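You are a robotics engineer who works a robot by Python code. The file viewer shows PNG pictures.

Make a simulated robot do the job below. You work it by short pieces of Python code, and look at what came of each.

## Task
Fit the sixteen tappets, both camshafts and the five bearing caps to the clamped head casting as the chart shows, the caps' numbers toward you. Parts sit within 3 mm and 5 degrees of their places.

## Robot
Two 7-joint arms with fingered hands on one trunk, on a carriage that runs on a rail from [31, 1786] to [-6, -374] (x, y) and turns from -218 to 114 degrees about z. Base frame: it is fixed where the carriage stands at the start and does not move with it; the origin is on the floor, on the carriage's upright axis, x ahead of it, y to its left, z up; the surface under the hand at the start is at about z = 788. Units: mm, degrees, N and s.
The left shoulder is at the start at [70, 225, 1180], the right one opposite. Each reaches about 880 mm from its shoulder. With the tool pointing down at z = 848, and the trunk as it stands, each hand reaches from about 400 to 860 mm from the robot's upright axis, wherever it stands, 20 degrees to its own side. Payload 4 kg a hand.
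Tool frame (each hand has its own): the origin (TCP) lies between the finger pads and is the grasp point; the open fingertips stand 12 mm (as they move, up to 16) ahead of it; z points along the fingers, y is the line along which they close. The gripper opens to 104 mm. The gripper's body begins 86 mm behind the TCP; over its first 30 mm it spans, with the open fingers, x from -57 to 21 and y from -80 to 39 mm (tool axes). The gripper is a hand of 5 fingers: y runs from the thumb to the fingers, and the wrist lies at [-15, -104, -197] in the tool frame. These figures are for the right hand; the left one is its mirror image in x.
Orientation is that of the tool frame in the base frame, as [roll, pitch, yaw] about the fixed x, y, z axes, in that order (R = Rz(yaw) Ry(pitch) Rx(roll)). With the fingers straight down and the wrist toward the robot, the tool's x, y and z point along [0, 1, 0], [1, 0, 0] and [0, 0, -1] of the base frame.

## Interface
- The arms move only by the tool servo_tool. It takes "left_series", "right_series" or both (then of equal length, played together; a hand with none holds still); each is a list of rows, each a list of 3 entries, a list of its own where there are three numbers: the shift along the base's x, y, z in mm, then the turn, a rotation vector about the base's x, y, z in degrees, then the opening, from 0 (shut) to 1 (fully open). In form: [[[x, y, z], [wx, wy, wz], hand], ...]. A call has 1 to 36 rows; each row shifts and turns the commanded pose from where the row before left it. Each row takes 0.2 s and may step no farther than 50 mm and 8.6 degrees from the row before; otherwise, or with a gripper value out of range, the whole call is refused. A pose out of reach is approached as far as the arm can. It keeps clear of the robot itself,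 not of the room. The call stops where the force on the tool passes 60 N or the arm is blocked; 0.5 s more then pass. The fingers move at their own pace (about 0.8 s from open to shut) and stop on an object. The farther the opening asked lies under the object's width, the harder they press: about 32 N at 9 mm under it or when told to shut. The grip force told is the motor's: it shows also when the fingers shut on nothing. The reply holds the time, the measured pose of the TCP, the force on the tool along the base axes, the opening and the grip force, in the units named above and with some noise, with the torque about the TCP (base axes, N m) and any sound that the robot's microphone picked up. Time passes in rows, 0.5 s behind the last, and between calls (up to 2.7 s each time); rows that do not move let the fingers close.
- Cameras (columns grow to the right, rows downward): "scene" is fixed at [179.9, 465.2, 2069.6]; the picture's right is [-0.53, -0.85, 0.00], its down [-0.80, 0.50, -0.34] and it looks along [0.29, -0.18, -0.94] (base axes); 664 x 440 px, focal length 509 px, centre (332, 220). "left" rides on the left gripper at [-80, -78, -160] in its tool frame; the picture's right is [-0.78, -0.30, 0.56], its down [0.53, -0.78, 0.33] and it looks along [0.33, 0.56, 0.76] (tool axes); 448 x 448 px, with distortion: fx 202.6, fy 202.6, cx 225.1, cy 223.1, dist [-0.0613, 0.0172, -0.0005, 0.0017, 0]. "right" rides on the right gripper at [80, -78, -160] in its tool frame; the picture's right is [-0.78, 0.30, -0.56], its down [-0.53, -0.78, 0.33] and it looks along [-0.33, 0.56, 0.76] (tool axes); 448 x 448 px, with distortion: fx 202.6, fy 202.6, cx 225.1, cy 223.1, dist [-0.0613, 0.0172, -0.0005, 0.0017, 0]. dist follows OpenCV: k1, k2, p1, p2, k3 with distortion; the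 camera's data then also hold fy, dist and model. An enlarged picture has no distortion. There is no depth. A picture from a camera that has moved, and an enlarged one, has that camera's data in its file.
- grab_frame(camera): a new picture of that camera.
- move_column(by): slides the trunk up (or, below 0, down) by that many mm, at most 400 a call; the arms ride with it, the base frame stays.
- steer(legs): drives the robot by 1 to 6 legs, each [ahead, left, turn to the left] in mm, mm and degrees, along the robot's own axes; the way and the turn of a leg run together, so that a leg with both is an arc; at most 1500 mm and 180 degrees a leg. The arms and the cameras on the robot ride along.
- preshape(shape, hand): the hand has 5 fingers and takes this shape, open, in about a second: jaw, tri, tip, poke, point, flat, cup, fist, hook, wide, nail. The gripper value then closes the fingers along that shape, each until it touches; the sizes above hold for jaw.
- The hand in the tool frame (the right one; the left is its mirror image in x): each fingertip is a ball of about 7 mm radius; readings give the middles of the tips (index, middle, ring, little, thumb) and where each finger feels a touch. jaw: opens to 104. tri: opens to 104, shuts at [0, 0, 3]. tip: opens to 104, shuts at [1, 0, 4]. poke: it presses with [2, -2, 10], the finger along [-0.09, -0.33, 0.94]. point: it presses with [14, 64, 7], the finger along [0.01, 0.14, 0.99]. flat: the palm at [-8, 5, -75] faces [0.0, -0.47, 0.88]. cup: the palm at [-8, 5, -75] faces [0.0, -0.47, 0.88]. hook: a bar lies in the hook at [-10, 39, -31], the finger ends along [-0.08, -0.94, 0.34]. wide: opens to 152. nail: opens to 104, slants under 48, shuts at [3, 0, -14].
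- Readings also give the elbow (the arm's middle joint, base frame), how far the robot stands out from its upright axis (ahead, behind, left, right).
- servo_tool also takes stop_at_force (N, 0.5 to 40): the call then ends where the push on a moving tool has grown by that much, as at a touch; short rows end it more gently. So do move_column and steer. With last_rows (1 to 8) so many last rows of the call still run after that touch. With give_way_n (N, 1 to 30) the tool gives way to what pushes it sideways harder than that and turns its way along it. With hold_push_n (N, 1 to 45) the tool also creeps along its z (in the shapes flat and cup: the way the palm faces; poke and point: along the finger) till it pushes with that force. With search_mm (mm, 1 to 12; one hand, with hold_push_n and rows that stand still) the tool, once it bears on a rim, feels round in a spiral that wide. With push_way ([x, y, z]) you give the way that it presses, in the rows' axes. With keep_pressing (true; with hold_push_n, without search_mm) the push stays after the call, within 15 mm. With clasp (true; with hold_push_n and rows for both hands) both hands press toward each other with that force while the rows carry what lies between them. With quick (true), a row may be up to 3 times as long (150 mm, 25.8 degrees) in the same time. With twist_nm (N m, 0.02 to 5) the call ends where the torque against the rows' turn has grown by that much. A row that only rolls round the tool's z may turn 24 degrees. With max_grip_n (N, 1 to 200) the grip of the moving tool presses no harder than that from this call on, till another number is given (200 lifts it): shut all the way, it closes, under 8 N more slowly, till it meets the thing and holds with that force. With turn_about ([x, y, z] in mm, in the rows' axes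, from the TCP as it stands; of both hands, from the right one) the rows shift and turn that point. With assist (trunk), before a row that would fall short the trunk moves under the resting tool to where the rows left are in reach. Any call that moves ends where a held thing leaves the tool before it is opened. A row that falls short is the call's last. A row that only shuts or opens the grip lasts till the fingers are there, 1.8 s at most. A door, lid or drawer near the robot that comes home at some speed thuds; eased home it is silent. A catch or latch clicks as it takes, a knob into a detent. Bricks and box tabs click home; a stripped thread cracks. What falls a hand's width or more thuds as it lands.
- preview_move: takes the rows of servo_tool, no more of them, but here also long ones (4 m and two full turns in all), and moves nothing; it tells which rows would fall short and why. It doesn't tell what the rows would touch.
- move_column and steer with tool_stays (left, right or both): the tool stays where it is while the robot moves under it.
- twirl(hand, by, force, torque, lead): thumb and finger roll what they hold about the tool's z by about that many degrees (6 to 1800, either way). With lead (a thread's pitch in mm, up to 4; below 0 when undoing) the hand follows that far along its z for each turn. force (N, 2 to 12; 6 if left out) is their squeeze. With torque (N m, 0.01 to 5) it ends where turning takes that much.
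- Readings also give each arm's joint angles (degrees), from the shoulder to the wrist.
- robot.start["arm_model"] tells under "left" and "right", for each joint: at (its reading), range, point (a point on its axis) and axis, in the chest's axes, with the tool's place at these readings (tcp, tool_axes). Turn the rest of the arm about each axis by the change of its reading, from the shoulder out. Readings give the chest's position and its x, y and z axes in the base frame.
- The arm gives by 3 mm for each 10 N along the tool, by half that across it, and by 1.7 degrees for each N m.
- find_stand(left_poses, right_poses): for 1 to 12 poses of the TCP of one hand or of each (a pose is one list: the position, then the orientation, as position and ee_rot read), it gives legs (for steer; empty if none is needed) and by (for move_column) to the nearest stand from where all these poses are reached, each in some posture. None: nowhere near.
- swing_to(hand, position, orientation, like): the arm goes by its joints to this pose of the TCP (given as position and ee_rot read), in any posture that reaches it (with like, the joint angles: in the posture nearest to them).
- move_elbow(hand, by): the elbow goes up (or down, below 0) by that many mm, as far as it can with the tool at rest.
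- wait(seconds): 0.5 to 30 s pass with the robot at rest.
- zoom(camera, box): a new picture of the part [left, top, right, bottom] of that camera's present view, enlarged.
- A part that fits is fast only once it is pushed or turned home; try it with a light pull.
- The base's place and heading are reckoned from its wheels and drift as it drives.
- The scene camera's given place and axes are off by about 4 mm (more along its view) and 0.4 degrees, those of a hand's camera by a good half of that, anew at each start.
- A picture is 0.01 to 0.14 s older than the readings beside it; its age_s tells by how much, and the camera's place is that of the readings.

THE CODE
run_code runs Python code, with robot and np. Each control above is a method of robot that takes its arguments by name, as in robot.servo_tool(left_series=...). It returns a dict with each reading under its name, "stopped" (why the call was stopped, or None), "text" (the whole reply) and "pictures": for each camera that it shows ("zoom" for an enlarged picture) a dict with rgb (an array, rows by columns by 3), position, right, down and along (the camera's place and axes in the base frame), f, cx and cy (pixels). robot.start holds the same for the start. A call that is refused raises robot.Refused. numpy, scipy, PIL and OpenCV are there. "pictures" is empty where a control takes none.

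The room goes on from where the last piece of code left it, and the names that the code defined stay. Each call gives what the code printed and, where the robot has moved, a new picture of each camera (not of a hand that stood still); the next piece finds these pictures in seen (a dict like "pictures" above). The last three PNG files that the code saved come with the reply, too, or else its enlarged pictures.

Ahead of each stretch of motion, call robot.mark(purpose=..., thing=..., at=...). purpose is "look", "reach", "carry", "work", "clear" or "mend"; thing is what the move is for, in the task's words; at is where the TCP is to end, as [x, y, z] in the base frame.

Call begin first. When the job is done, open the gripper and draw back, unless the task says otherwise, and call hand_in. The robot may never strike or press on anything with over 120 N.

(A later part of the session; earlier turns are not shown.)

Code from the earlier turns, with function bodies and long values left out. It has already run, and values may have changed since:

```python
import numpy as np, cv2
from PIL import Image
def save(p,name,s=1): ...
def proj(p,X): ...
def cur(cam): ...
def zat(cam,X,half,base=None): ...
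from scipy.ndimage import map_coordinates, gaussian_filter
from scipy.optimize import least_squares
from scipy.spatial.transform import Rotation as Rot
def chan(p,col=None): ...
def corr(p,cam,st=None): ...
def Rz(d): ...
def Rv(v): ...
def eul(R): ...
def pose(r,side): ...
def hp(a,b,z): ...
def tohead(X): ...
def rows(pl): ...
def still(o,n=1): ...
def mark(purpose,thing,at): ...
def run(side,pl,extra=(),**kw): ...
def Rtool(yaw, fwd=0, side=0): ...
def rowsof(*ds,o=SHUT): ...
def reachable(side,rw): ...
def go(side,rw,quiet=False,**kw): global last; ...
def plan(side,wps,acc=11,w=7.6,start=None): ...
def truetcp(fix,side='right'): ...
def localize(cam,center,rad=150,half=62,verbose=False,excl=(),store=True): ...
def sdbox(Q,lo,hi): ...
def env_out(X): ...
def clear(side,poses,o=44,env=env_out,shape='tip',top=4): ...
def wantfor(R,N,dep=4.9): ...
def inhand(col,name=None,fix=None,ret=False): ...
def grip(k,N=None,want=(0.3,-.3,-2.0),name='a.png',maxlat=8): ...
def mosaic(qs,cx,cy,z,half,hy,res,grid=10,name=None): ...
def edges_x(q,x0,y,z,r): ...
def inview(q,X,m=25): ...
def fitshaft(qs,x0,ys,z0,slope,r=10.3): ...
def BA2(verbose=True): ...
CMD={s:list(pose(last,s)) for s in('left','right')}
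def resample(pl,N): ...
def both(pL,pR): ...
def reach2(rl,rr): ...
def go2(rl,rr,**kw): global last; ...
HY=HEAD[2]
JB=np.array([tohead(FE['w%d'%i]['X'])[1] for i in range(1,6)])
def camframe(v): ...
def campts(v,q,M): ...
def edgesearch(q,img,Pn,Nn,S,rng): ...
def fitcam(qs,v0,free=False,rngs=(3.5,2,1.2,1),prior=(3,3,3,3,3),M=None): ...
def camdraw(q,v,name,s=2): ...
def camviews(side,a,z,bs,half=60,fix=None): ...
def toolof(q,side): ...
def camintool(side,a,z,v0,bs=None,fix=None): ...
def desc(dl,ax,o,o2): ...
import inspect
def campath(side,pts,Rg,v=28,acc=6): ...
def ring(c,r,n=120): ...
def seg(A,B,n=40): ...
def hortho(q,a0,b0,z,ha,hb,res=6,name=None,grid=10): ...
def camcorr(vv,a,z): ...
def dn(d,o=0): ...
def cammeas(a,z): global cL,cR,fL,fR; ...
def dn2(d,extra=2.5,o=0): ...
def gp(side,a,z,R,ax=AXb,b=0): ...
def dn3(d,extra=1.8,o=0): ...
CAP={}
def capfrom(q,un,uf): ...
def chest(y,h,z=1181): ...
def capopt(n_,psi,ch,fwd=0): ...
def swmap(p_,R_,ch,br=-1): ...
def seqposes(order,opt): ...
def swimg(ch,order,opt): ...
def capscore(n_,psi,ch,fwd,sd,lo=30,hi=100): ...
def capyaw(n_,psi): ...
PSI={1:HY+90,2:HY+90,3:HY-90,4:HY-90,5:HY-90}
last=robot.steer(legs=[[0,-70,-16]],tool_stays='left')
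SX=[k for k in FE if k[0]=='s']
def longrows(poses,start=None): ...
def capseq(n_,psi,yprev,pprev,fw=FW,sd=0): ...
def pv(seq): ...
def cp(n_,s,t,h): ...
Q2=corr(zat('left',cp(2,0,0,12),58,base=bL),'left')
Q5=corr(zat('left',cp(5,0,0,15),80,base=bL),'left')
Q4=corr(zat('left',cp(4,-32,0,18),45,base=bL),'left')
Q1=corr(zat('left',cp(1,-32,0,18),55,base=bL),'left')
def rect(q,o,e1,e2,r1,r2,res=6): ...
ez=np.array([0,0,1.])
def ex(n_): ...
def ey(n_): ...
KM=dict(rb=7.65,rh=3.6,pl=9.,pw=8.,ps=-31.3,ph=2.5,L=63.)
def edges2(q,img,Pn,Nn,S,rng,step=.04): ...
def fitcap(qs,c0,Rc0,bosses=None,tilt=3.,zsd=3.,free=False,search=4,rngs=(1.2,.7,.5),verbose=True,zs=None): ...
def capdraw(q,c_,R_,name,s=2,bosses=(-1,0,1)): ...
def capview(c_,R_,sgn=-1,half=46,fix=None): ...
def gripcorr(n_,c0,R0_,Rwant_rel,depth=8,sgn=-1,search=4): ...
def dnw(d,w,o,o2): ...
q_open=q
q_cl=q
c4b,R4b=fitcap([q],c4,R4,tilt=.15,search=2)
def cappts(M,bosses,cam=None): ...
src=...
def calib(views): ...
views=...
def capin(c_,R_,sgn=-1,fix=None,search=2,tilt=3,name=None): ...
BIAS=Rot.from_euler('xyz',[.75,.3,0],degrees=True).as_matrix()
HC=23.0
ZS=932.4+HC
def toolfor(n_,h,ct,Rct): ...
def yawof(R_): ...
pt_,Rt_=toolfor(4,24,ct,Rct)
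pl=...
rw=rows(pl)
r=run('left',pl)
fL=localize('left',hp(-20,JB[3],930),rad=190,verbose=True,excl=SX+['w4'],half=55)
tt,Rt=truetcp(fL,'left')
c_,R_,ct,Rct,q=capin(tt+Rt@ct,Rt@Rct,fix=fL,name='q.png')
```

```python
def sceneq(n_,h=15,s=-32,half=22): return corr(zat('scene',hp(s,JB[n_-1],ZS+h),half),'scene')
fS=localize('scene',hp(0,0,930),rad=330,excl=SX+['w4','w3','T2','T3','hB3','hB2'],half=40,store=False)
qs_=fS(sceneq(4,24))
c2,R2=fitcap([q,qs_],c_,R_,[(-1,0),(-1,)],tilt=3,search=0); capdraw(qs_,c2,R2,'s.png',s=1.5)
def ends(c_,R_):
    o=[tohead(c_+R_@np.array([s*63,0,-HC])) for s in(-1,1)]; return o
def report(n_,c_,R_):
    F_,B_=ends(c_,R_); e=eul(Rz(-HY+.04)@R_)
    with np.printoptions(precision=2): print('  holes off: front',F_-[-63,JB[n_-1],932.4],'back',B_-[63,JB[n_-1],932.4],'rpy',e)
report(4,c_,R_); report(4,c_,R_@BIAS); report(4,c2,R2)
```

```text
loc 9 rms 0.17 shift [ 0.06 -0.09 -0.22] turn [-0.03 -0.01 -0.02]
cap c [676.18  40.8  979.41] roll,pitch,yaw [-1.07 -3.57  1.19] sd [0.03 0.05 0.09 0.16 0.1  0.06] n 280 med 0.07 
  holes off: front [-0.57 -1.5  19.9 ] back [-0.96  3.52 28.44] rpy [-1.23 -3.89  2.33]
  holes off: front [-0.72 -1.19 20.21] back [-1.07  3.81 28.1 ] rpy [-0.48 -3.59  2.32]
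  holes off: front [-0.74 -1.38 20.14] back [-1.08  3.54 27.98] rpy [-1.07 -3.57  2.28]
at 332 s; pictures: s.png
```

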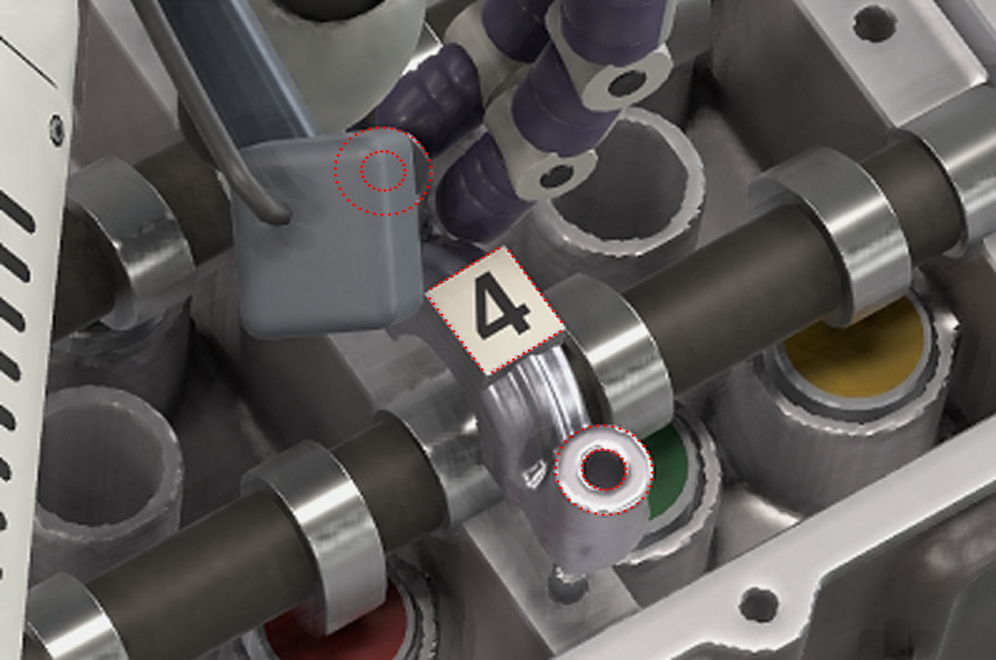

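```python
def capmove(n_,c_,R_,tt,h,gain=1.):
    dR=Rz(HY-.04)@R_.T; d=hp(0,JB[n_-1],ZS+h)+dR@(tt-c_)-tt; return d,Rot.from_matrix(dR).as_rotvec(degrees=True)*gain
def capmeas(n_,h,sgn=-1,scene=True,name='q.png',guess=None):
    global fL,ct,Rct,tt,Rt,q,qs_
    fL=localize('left',hp(20*sgn,JB[n_-1],930),rad=190,excl=SX+['w%d'%k for k in DONE+[n_]],half=55)
    tt,Rt=truetcp(fL,'left')
    c_,R_,ct,Rct,q=capin(tt+Rt@ct,Rt@Rct,sgn=sgn,fix=fL,name=name,search=3)
    report(n_,c_,R_@(BIAS if sgn<0 else np.eye(3)))
    if scene:
        qs_=fS(sceneq(n_,h)); c_,R_=fitcap([q,qs_],c_,R_,[(sgn,0),(-1,)],tilt=3,search=0); capdraw(qs_,c_,R_,'s.png',s=1.5); report(n_,c_,R_)
    return c_,R_
DONE=[]
d,w=capmove(4,c2,R2,tt,11); print(d,w)
r=go('left',dnw(d,w,0,0)[:3]+[[[0,0,float(d[2]*.15)],[0,0,0],0]],max_grip_n=7); print(r['left_fingertips'],r['left_touch'])
c_,R_=capmeas(4,11)
```

```text
[  2.   -1.4 -13. ] [ 1.1  3.6 -2.2]
left t 333.3 p [681.5  36.2 960.2] yaw -94.5 zax [ -3.2   4.4 -57. ] F [-0.1, -0.5, -1.4] T [0.02, -0.02, 0.0] w 13.2 g 7.4 stop None
   q [64.8, 25.5, -52.3, 53.5, 86.4, -82.1, -60.3] el [437.8, 289.7, 1145.7] tips [-8.8, 12.7, 4.0] [-0.5, -13.7, 2.6] {'left_touch': [[-8.7, 7.5, 3.9], [8.5, 6.7, 4.0], None, None, [0.0, -9.0, 2.3]]}
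   > left joints allow a turn about the tool's z of: [30.0, -190.0]
[[-8.8, 12.7, 4.0], [9.1, 13.3, 3.1], [24.8, -4.5, -64.8], [37.0, -5.8, -69.8], [-0.5, -13.7, 2.6]] [[-8.7, 7.5, 3.9], [8.5, 6.7, 4.0], None, None, [0.0, -9.0, 2.3]]
loc 7 rms 0.03 shift [-0.13  1.08  0.49] turn [0.02 0.13 0.01]
cap c [680.66  37.73 966.31] roll,pitch,yaw [-0.69  2.29 -3.28] sd [0.04 0.06 0.11 0.21 0.13 0.06] n 159 med 0.05 
   in tool [ 0.38 -1.38 -5.01] [174.97   1.06  -1.38]
  holes off: front [ 1.25  0.98 13.77] back [ 1.03 -3.92  8.09] rpy [ 0.06  2.59 -2.19]
cap c [680.53  37.87 966.48] roll,pitch,yaw [-0.52  2.85 -3.4 ] sd [0.02 0.04 0.07 0.16 0.08 0.04] n 271 med 0.05 
  holes off: front [ 1.02  1.02 14.24] back [ 0.76 -4.14  7.97] rpy [-0.52  2.85 -2.31]
at 333 s; pictures: scene, left, q.png, s.png
```

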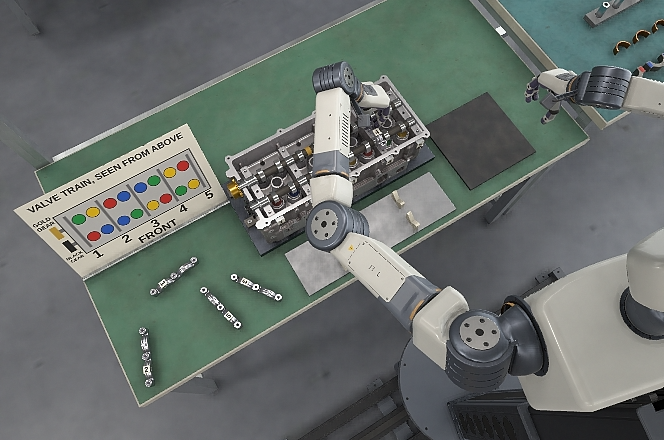

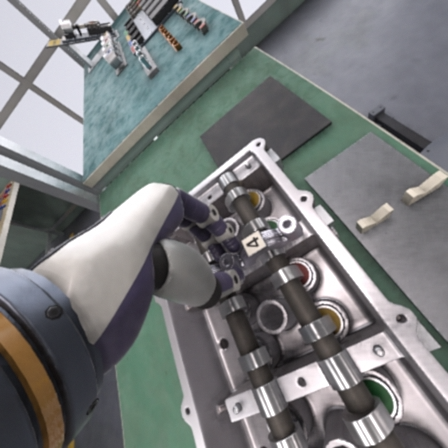

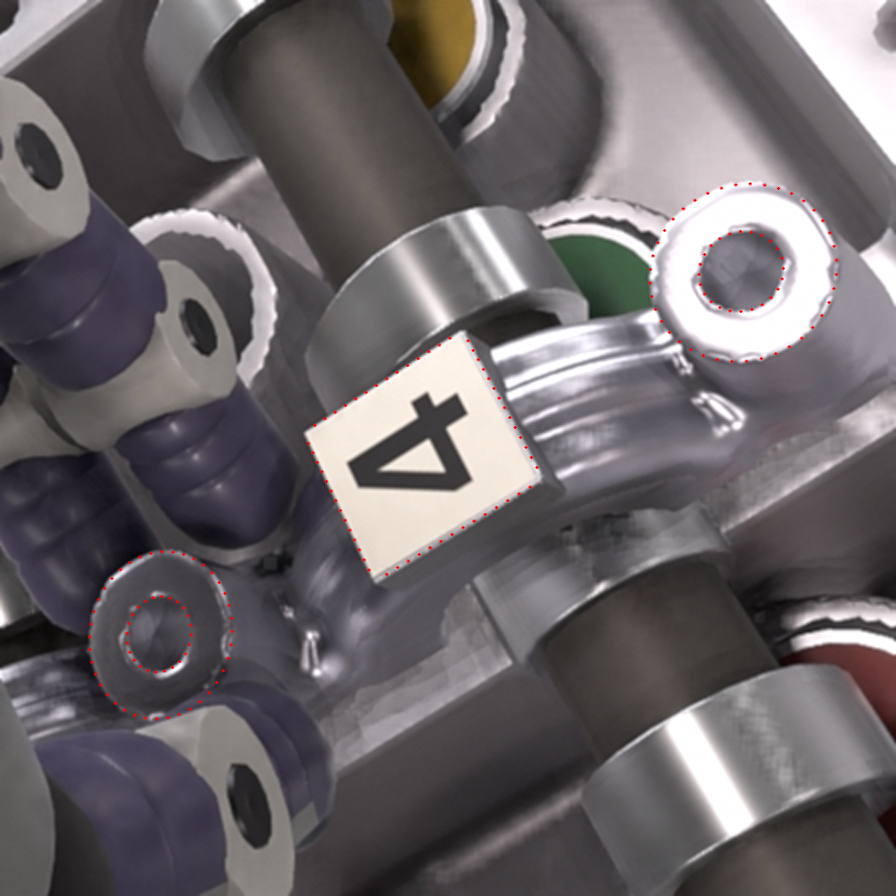

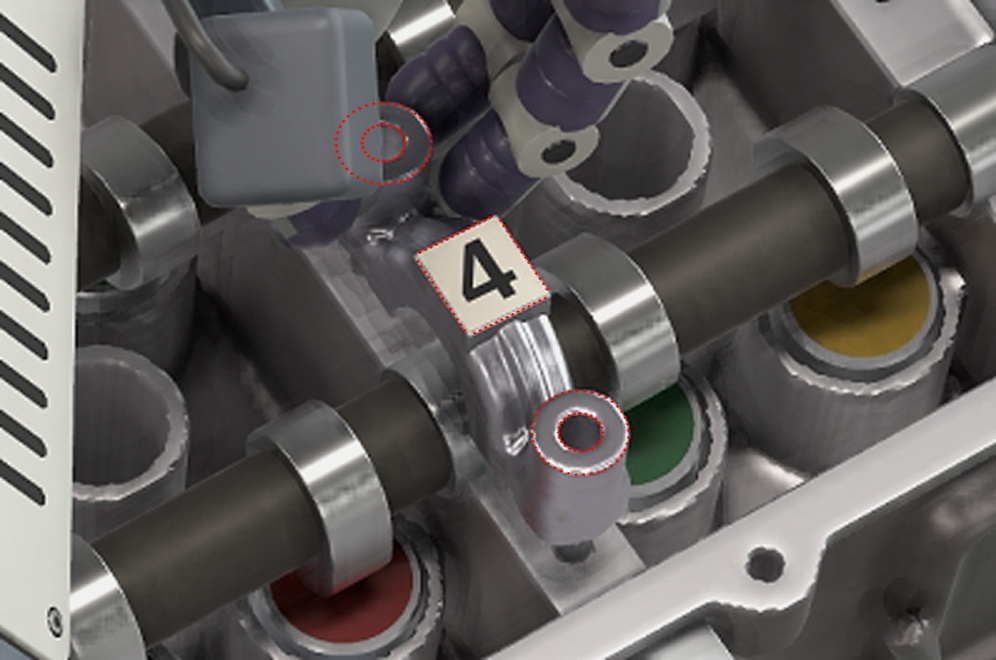

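```python
d,w=capmove(4,c_,R_,tt,10); print(d,w)
def two(d,w,o=0): return [[[float(x) for x in d*k],[float(x) for x in w*k],o] for k in(.6,.4)]
r=go('left',two(d,w)); print(r['left_fingertips'],r['left_touch'])
c_,R_=capmeas(4,10)
```

```text
[-1.7  1.5 -1.1] [ 0.4 -2.9  2.3]
left t 334.1 p [679.   39.1 960.6] yaw -92.3 zax [ -0.4   4.6 -57.1] F [0.8, -1.0, -1.2] T [0.03, 0.0, 0.03] w 13.2 g 6.9 stop None
   q [62.8, 28.2, -52.2, 60.1, 84.3, -79.0, -56.2] el [434.1, 307.8, 1136.2] tips [-7.7, 13.7, 4.0] [-0.9, -14.4, 2.9] {'left_touch': [[-9.1, 7.4, 4.7], [8.1, 7.7, 4.5], None, None, [-0.3, -7.8, 1.6]]}
   > left joints allow a turn about the tool's z of: [40.0, -190.0]
[[-7.7, 13.7, 4.0], [9.1, 13.3, 3.1], [24.8, -4.5, -64.8], [37.0, -5.8, -69.8], [-0.9, -14.4, 2.9]] [[-9.1, 7.4, 4.7], [8.1, 7.7, 4.5], None, None, [-0.3, -7.8, 1.6]]
loc 7 rms 0.03 shift [1.09 0.19 0.57] turn [-0.05 -0.   -0.02]
cap c [678.12  39.8  966.07] roll,pitch,yaw [ 0.8  -1.49  0.02] sd [0.04 0.06 0.11 0.2  0.13 0.07] n 161 med 0.05 
   in tool [ 0.12 -1.11 -5.12] [176.14   1.91  -2.62]
  holes off: front [ 0.09 -0.06  9.37] back [ 0.04  2.3  12.  ] rpy [ 1.55 -1.19  1.11]
cap c [678.03  39.88 966.13] roll,pitch,yaw [ 1.1  -1.02 -0.08] sd [0.03 0.04 0.09 0.15 0.09 0.05] n 270 med 0.06 
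  holes off: front [-0.07 -0.05  9.61] back [-0.11  2.09 11.86] rpy [ 1.1  -1.02  1.01]
at 334 s; pictures: scene, q.png, s.png
```

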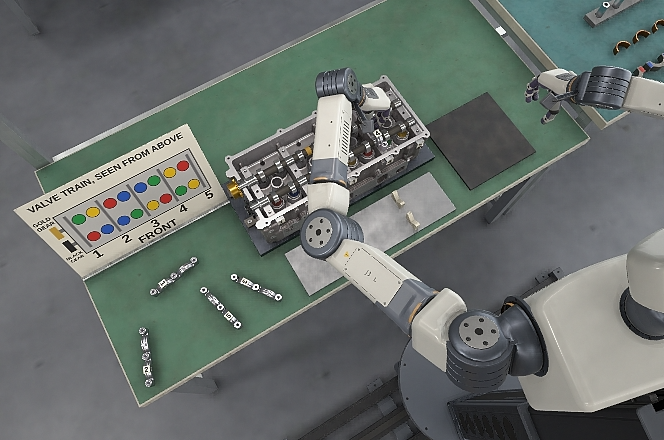

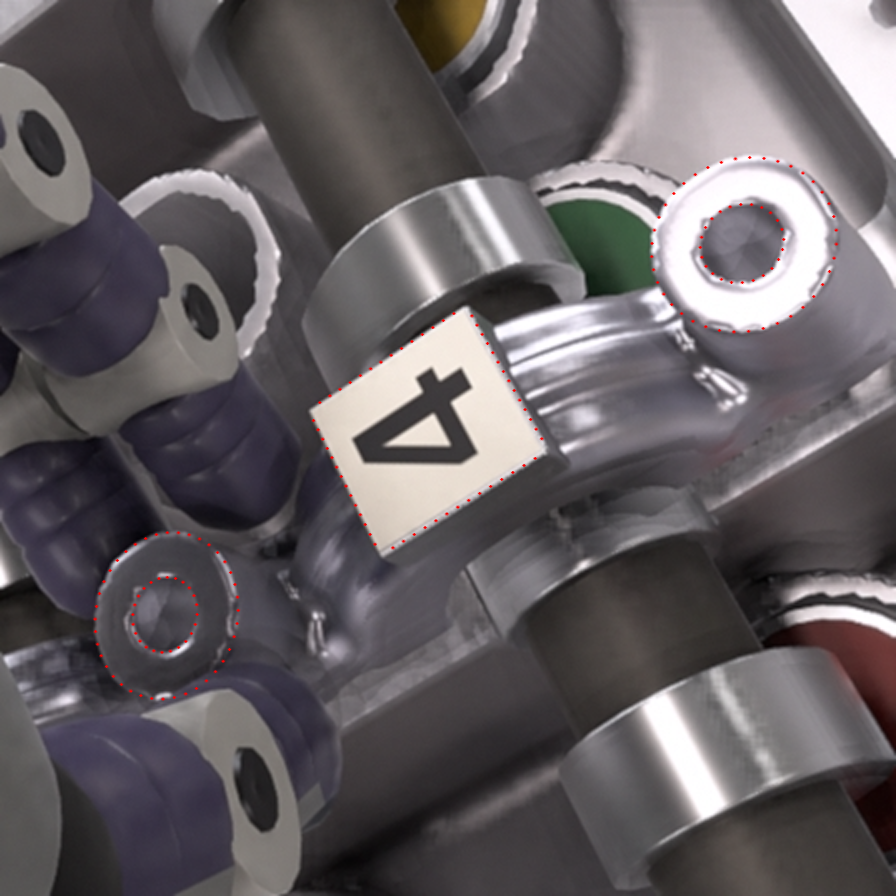

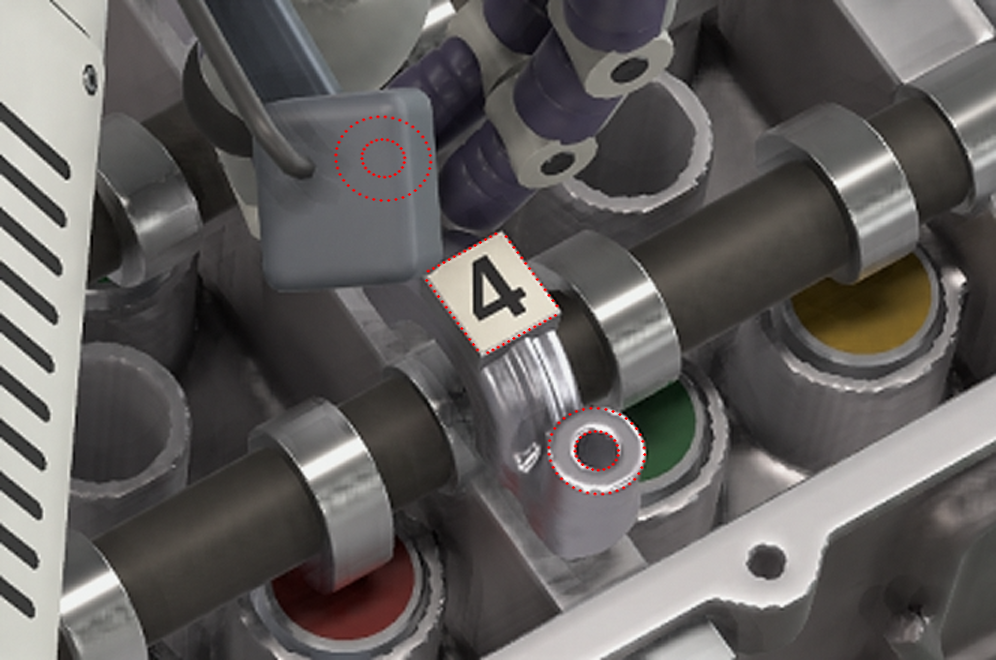

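```python
def about(Fp,Ftarget,dR,tt): return Ftarget+dR@(tt-Fp)-tt,Rot.from_matrix(dR).as_rotvec(degrees=True)
Fp=c_+R_@np.array([-63,0,-HC]); Rw=Rz(HY-.04)@Rv([0,-.7,0]); d,w=about(Fp,hp(-63,JB[3],932.4+8.8),Rw@R_.T,tt); print(d,w)
rw=two(d,w)+rowsof(*[[0,0,-2]]*6,o=0)
r=go('left',rw,stop_at_force=3); print(r['left_fingertips'],r['left_touch'])
c_,R_=capmeas(4,3)
```

```text
[ 0.1 -0.7 -1.1] [-1.1  0.3 -1. ]
left t 336.0 p [679.   37.5 949.2] yaw -93.2 zax [ -0.5   3.6 -57.2] F [0.3, 1.0, 0.0] T [-0.03, 0.0, 0.06] w 13.4 g 6.9 stop None
   q [62.6, 28.2, -53.6, 58.3, 86.5, -77.4, -58.9] el [435.3, 304.8, 1136.4] tips [-7.7, 13.7, 4.0] [0.1, -13.2, 1.8] {'left_touch': [[-9.0, 7.4, 3.9], [8.1, 6.9, 3.9], None, None, [0.3, -8.2, 2.2]]}
   > left joints allow a turn about the tool's z of: [30.0, -190.0]
[[-7.7, 13.7, 4.0], [9.1, 13.3, 3.1], [24.8, -4.5, -64.8], [37.0, -5.8, -69.8], [0.1, -13.2, 1.8]] [[-9.0, 7.4, 3.9], [8.1, 6.9, 3.9], None, None, [0.3, -8.2, 2.2]]
loc 7 rms 0.04 shift [ 0.83  0.52 -0.07] turn [0.   0.06 0.04]
cap c [679.38  38.98 953.88] roll,pitch,yaw [ 0.28 -0.64 -1.17] sd [0.04 0.06 0.11 0.2  0.13 0.07] n 154 med 0.05 
   in tool [ 0.53 -1.02 -5.3 ] [176.68   1.24  -2.23]
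  holes off: front [ 1.02  0.23 -1.9 ] back [ 1.02 -0.02 -1.14] rpy [ 1.03 -0.34 -0.08]
cap c [679.31  39.03 953.85] roll,pitch,yaw [ 0.44 -0.17 -1.26] sd [0.03 0.05 0.09 0.15 0.09 0.05] n 271 med 0.06 
  holes off: front [ 0.87  0.15 -1.73] back [ 0.87 -0.31 -1.36] rpy [ 0.44 -0.17 -0.17]
at 336 s; pictures: scene, left, q.png, s.png
```

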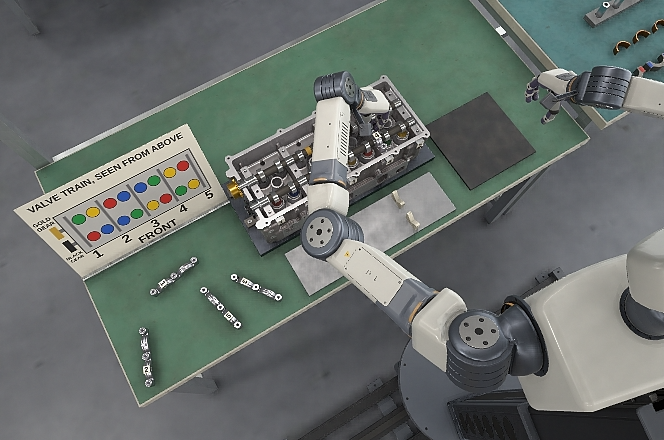

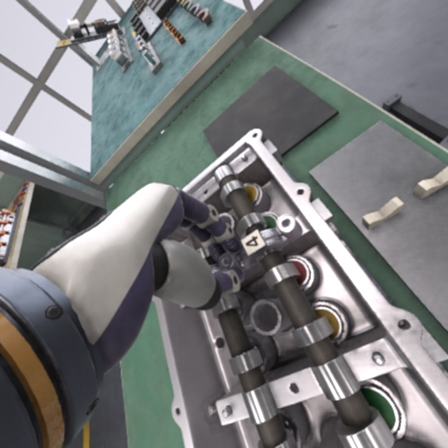

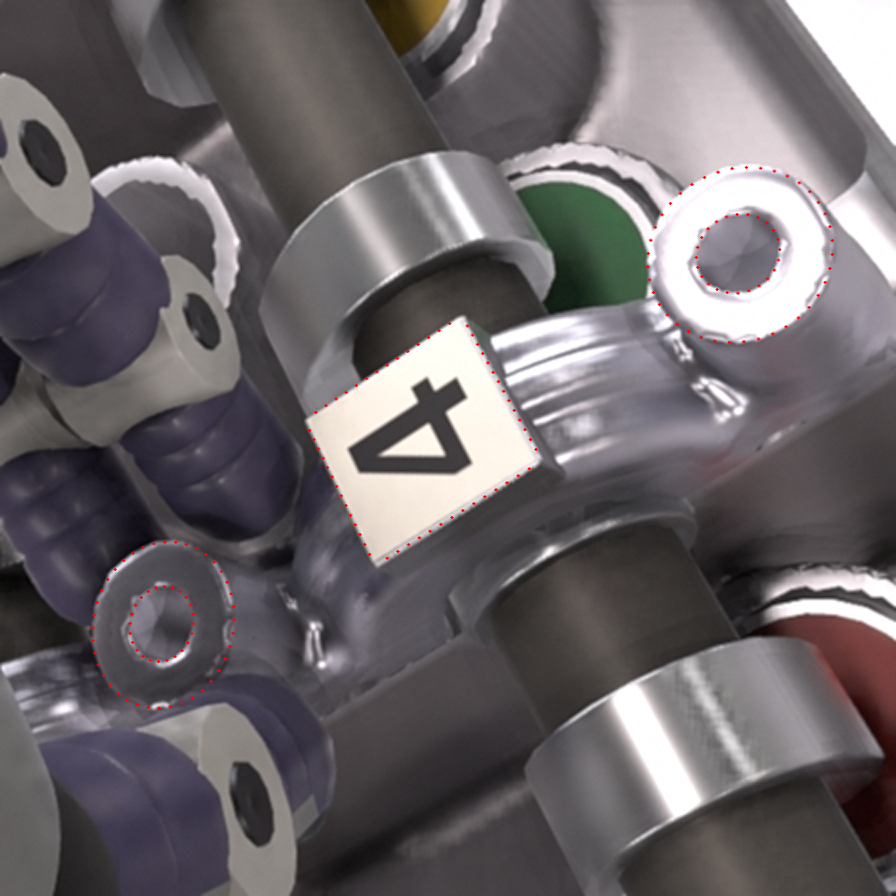

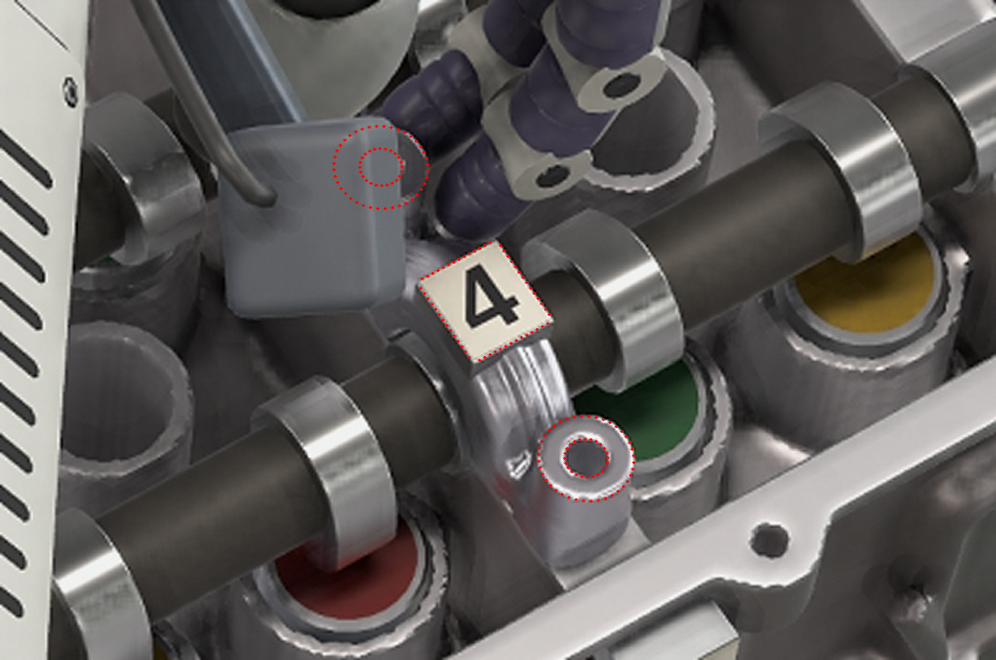

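```python
mark('work','bearing cap 4',pose(last,'left')[0])
r=go('left',still(0,4),hold_push_n=5,push_way=[0,0,-1]); print(r['left_fingertips'],r['left_touch'])
c_,R_=capmeas(4,0)
qz=fL(corr(zat('left',hp(-45,JB[3]+8,936),30),'left'))
Image.fromarray(rect(qz,hp(0,JB[3]+8,932.4),Rz(HY)[:,0],ez,(-78,-10),(-12,30),14)).save('q2.png')
```

```text
left t 337.0 p [678.   37.4 947.1] yaw -93.3 zax [ -0.3   3.5 -57.2] F [-0.2, -0.2, 3.3] T [0.0, -0.01, 0.02] w 14.2 g 6.9 stop None
   q [62.4, 28.1, -53.5, 58.3, 86.5, -77.2, -59.1] el [437.0, 306.2, 1132.1] tips [-7.7, 13.7, 4.0] [0.1, -13.2, 1.8] {'left_touch': [[-8.8, 7.5, 4.0], [8.5, 7.4, 3.9], None, None, [-0.4, -9.0, 1.9]]}
   > left joints allow a turn about the tool's z of: [30.0, -190.0]
[[-7.7, 13.7, 4.0], [8.6, 12.0, 2.8], [24.8, -4.5, -64.8], [37.0, -5.8, -69.8], [0.1, -13.2, 1.8]] [[-8.8, 7.5, 4.0], [8.5, 7.4, 3.9], None, None, [-0.4, -9.0, 1.9]]
loc 7 rms 0.03 shift [-0.31 -0.24 -0.43] turn [0.04 0.04 0.  ]
cap c [679.02  39.07 953.53] roll,pitch,yaw [-0.77 -0.78 -1.25] sd [0.04 0.06 0.11 0.21 0.14 0.07] n 155 med 0.05 
   in tool [ 0.74 -1.32 -5.8 ] [175.77   1.23  -2.16]
  holes off: front [ 0.71 -0.01 -2.4 ] back [ 0.71 -0.46 -1.34] rpy [-0.02 -0.48 -0.16]
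cap c [678.89  39.14 953.55] roll,pitch,yaw [-0.65 -0.08 -1.44] sd [0.03 0.05 0.09 0.16 0.1  0.05] n 263 med 0.06 
  holes off: front [ 0.42  0.01 -1.94] back [ 0.42 -0.84 -1.76] rpy [-0.65 -0.08 -0.35]
at 337 s; pictures: scene, q.png, s.png, q2.png
```

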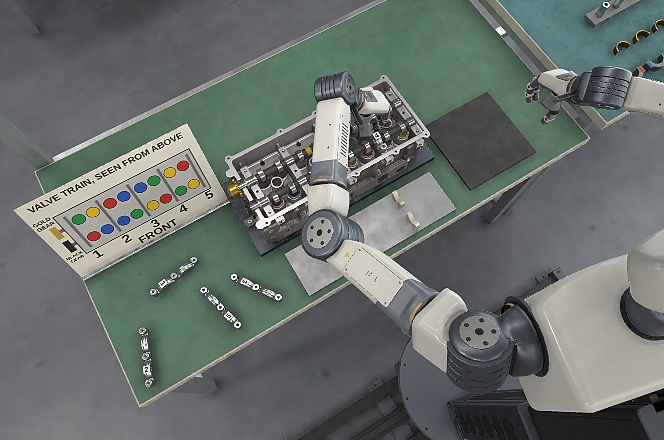

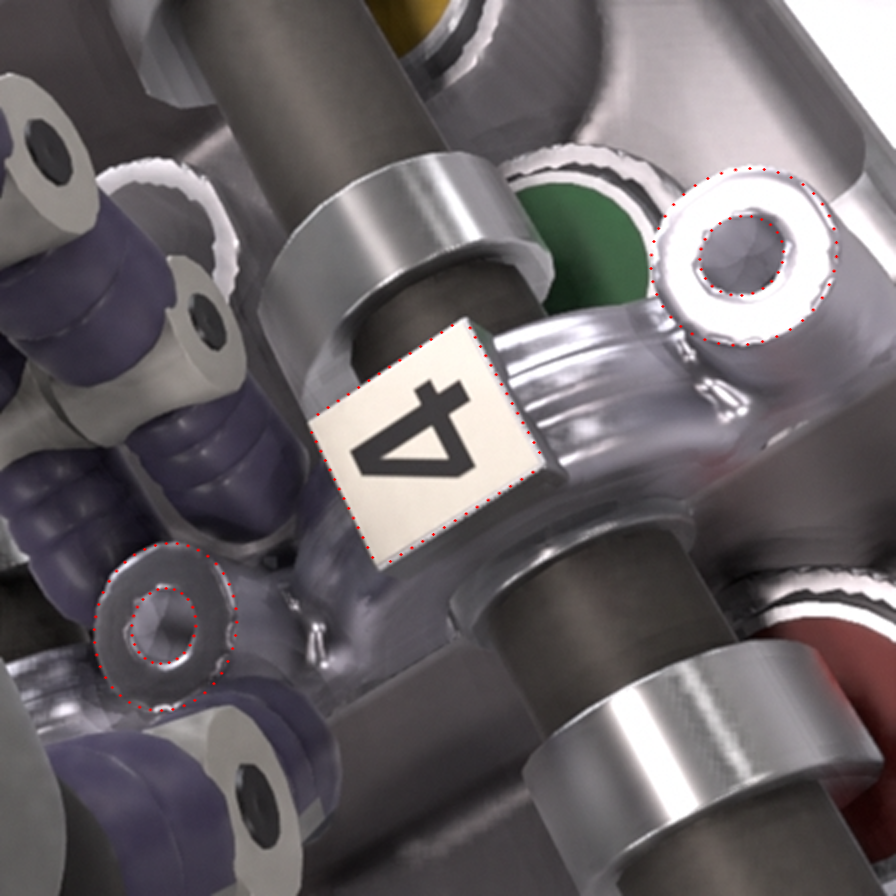

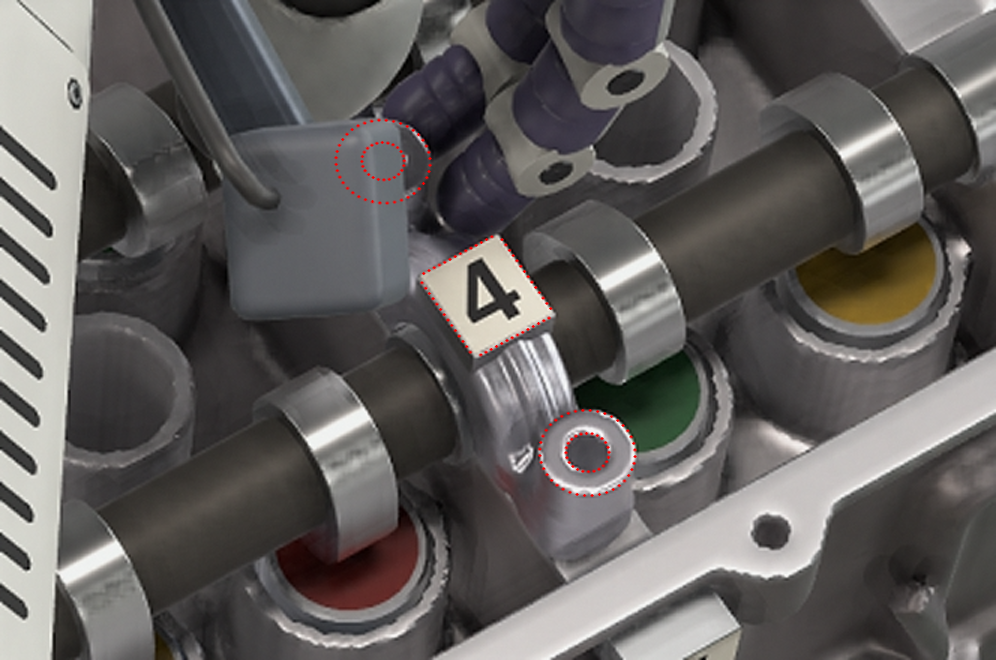

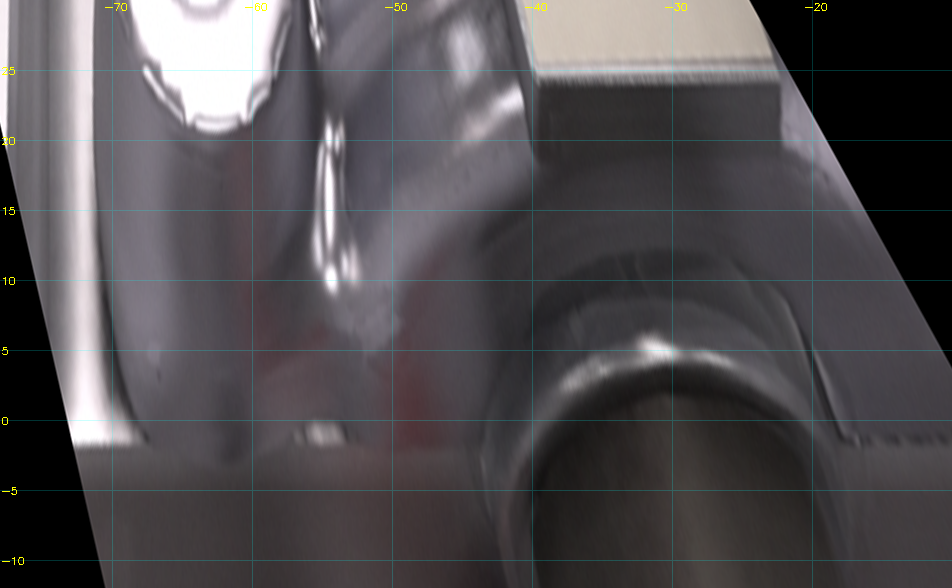

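```python
HC=21.2; ZS=932.4+HC; DONE=[4]
def pv(seq):
    L=[(CMD['left'][0]+[0,0,45],CMD['left'][1])]; y_=yawof(CMD['left'][1]); p_=CMD['left'][0]
    for n_,psi,fw,sd in seq: L+=capseq(n_,psi,y_,p_,fw,sd); y_=psi; p_=L[-1][0]
    t=robot.preview_move(left_series=longrows(L))['text']; print([(a,round(b),c,d) for a,b,c,d in seq],'\n   ',t[:700].split('left fingertips')[0])
pv([(5,HY-90,-3,0),(3,HY+90,0,0)]); pv([(3,HY+90,0,0),(2,HY+90,0,0)]); pv([(2,HY+90,0,0),(1,HY+90,-3,0)])
q5=fL(corr(zat('left',hp(-30,-215,940),50),'left')); q5s=fS(corr(zat('scene',hp(0,-215,940),26),'scene')); q1s=fS(corr(zat('scene',hp(0,225,940),26),'scene'))
Image.fromarray(np.hstack([hortho(q5,0,-215,944.4,80,25),hortho(q5s,0,-215,944.4,80,25),hortho(q1s,0,225,944.4,80,25)])).save('w.png')
```

```text
[(5, -91, -3, 0), (3, 89, 0, 0)] 
    every row is in reach

[(3, 89, 0, 0), (2, 89, 0, 0)] 
    every row is in reach

[(2, 89, 0, 0), (1, 89, -3, 0)] 
    every row is in reach
at 337 s; pictures: scene, w.png
```

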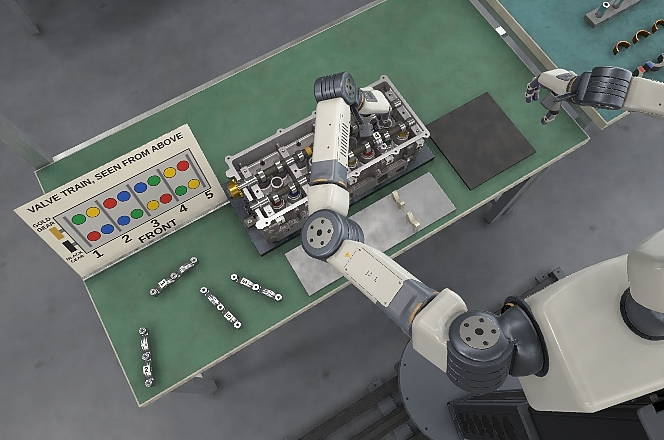

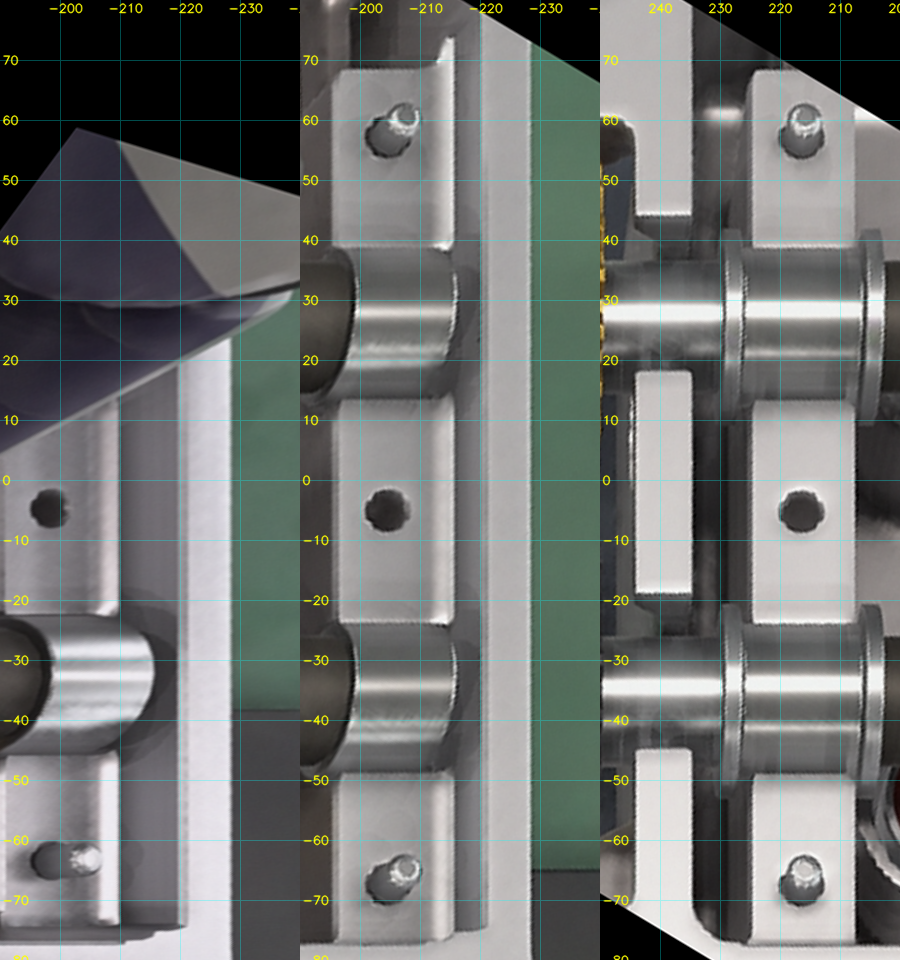

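```python
def tocap(n_,fw,mids,off=np.zeros(3),o0=25,lift=32):
    global REL
    REL=Rtool(PSI[n_]-HY,fw); Rk=Rz(CAP[n_]['yaw'])@REL; pk=CAP[n_]['c']+off+[0,0,22]; p0=CMD['left'][0]
    wps=[dict(p=p0+[0,0,lift+20],o=28/104,v=22,b=22)]+[dict(p=np.array(p_,float),R=Rtool(y_,fw),o=31/104,b=80) for p_,y_ in mids]+[dict(p=pk+[0,0,40],R=Rk,o=31/104,b=32),dict(p=pk,v=22)]
    pl=plan('left',wps); pl['o'][:]=np.maximum(pl['o'],o0/104); return pl
CMD['left']=list(pose(last,'left')); CMD['left'][0][2]+=0.
pl=tocap(5,-3,[((585,400,1008),-84)]); rw=still(25/104,2)+rows(pl); print(len(rw),reachable('left',rw))
for p in pl['P']: print(np.round(p).astype(int),end=' ')
print(clear('left',[(p,R.as_matrix()) for p,R in zip(pl['P'][3:],pl['R'][3:])],o=31,top=5))
```

```text
22 True
[678  37 947] [678  37 958] [678  37 979] [676  47 997] [ 669   73 1000] [ 659  110 1001] [ 648  154 1002] [ 637  198 1003] [ 626  242 1004] [ 614  286 1005] [ 603  330 1006] [ 591  374 1002] [578 416 988] [565 453 966] [551 488 939] [538 522 913] [528 550 891] [521 568 874] [517 578 855] [516 580 836] [516 580 828] [(('thumb', 'table'), 34.2, 17), (('index', 'head'), 35.1, 9), (('index', 'table'), 35.6, 17), (('thumb', 'head'), 44.5, 0), (('curl', 'head'), 61.6, 10)]
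at 337 s; pictures: scene
```

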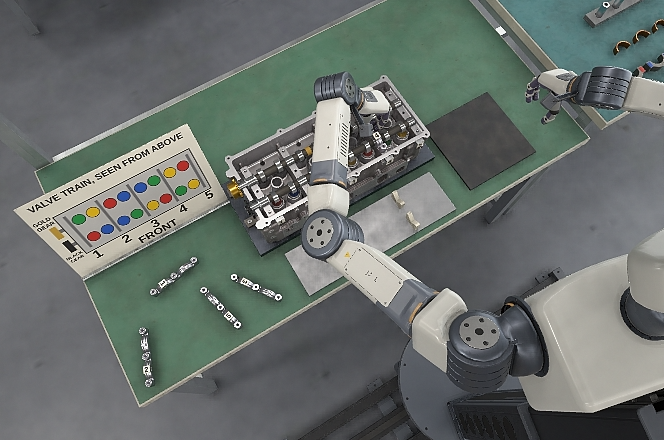

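```python
mark('clear','bearing cap 4',CMD['left'][0]+[0,0,40]); r=go('left',still(25/104,1),quiet=True)
mark('reach','bearing cap 5',CAP[5]['c']-[0,0,3]); r=run('left',pl)
def scenecap(n_):
    q=fS(corr(zat('scene',hp(0,JB[n_-1],ZS),36),'scene')); c_,R_=fitcap([q],hp(0,JB[n_-1],ZS),Rz(HY),[(-1,0,1)],tilt=1,zsd=.05,search=2,verbose=False); report(n_,c_,R_); return q
save(scenecap(4),'s.png',1.5)
c5,R5,d,w,q=gripcorr(5,CAP[5]['c'],Rz(CAP[5]['yaw']),REL,depth=6.4); capdraw(q,c5,R5,'q.png')
```

```text
left p [678.2  37.3 947.6] e [ 0.1 -0.1  0.3] F [-0.2, 0.1, -0.4] w 24.5
left t 343.8 p [517.3 579.5 824.4] yaw -75.9 zax [  0.3  -3.  -57.2] F [-0.7, -0.4, 0.6] T [0.01, 0.0, -0.02] w 29.6 g 0.2 stop None
   q [21.9, 68.9, -38.3, 31.7, 129.7, -82.9, -119.2] el [273.3, 522.8, 1148.8] tips [-9.2, 22.1, 4.3] [-0.6, -22.9, 3.2] {}
   > left joints allow a turn about the tool's z of: [10.0, -40.0]
   err [ 1.1 -0.5 -3.2] [-0.1  0.4 -0.1] 20 rows
  holes off: front [0.26 0.47 0.14] back [ 0.25 -0.91 -0.15] rpy [ 0.05  0.13 -0.59]
cap c [516.93 580.49 803.54] roll,pitch,yaw [-0.1  -0.21 14.28] sd [0.05 0.05 0.11 0.12 0.11 0.06] n 170 med 0.06 
grip pt in tool [-0.3 -1.3 27.9] move [ -0.9   0.4 -25. ] turn [ 0.1 -0.3  0.3]
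at 344 s; pictures: scene, left, s.png, q.png
```

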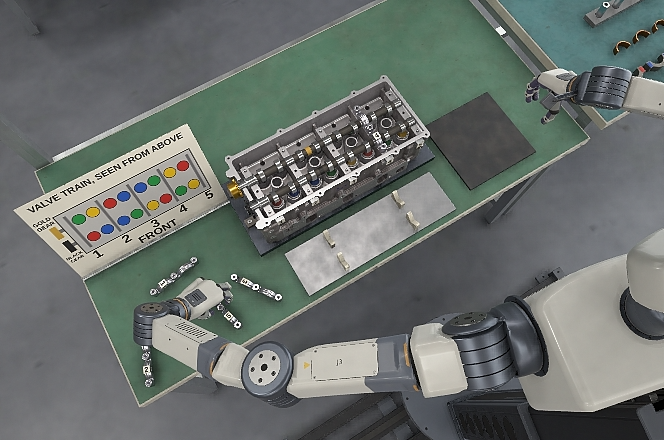

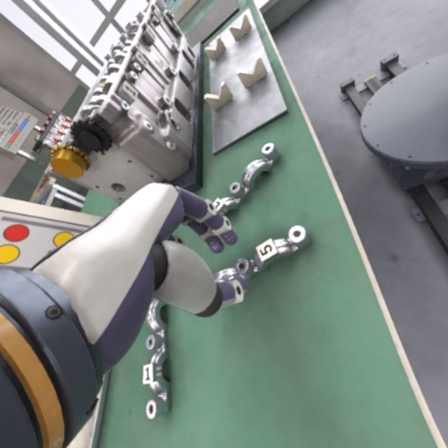

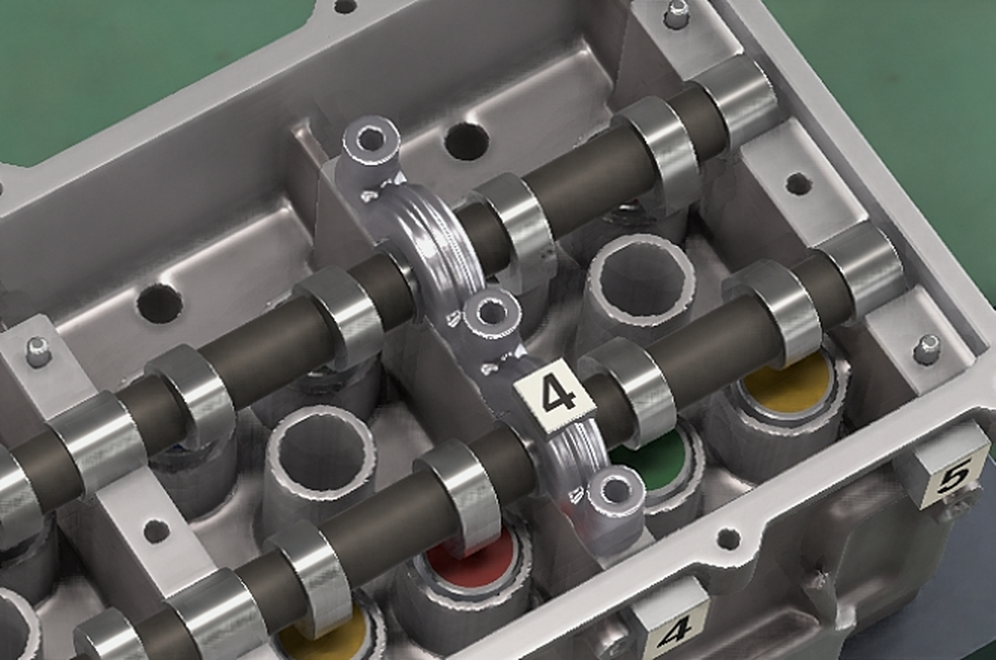

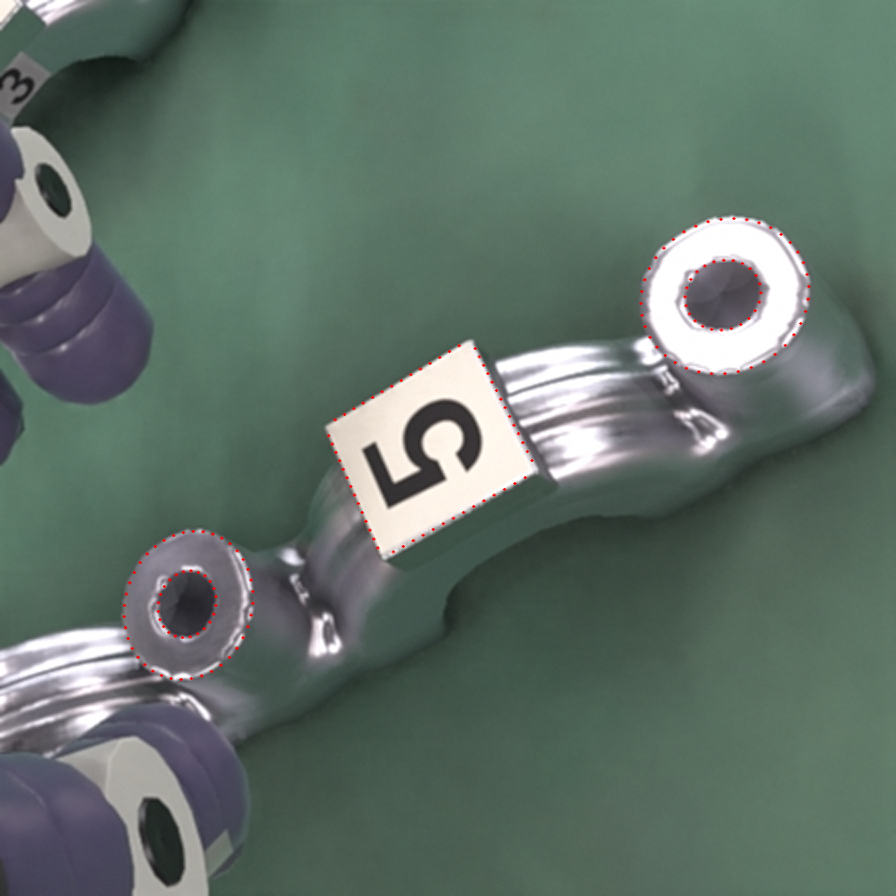

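```python
GT=np.array([.3,-.2,3.])
c5,R5,d,w,q=gripcorr(5,c5,R5,REL,depth=6.6,search=0)
r=go('left',dnw(d,w,30/104,26/104))
c5,R5,d,w,q=gripcorr(5,c5,R5,REL,depth=6.6); q_open=q
cb,Rb_=fitcap([q],c5,R5,tilt=3,search=0)
```

```text
cap c [516.96 580.45 803.48] roll,pitch,yaw [-0.21 -0.26 14.29] sd [0.05 0.05 0.11 0.12 0.11 0.06] n 169 med 0.06 
grip pt in tool [-0.3 -1.3 28.2] move [ -0.7  -0.4 -25.2] turn [ 0.1 -0.3  0.3]
left t 345.1 p [517.5 579.5 801.2] yaw -75.8 zax [  1.   -2.8 -57.2] F [0.6, 0.1, 0.1] T [0.01, -0.03, 0.0] w 26.1 g 0.1 stop None
   q [24.9, 64.6, -38.7, 24.7, 127.1, -83.6, -123.1] el [284.9, 507.7, 1130.3] tips [-9.9, 20.2, 3.5] [-0.1, -20.7, 2.5] {}
   > left joints allow a turn about the tool's z of: [0.0, -70.0]
cap c [516.04 580.02 804.76] roll,pitch,yaw [-0.26 -0.42 14.47] sd [0.05 0.05 0.09 0.11 0.1  0.06] n 177 med 0.05 
grip pt in tool [-0.7 -0.9  3.5] move [-1.1  0.4 -0.5] turn [-0.1  0.3  0.3]
cap c [516.07 580.01 804.74] roll,pitch,yaw [-0.36 -0.56 14.54] sd [0.05 0.05 0.09 0.17 0.13 0.07] n 177 med 0.05
at 345 s; pictures: scene, left, 1597_zoom.png, 1600_zoom.png
```

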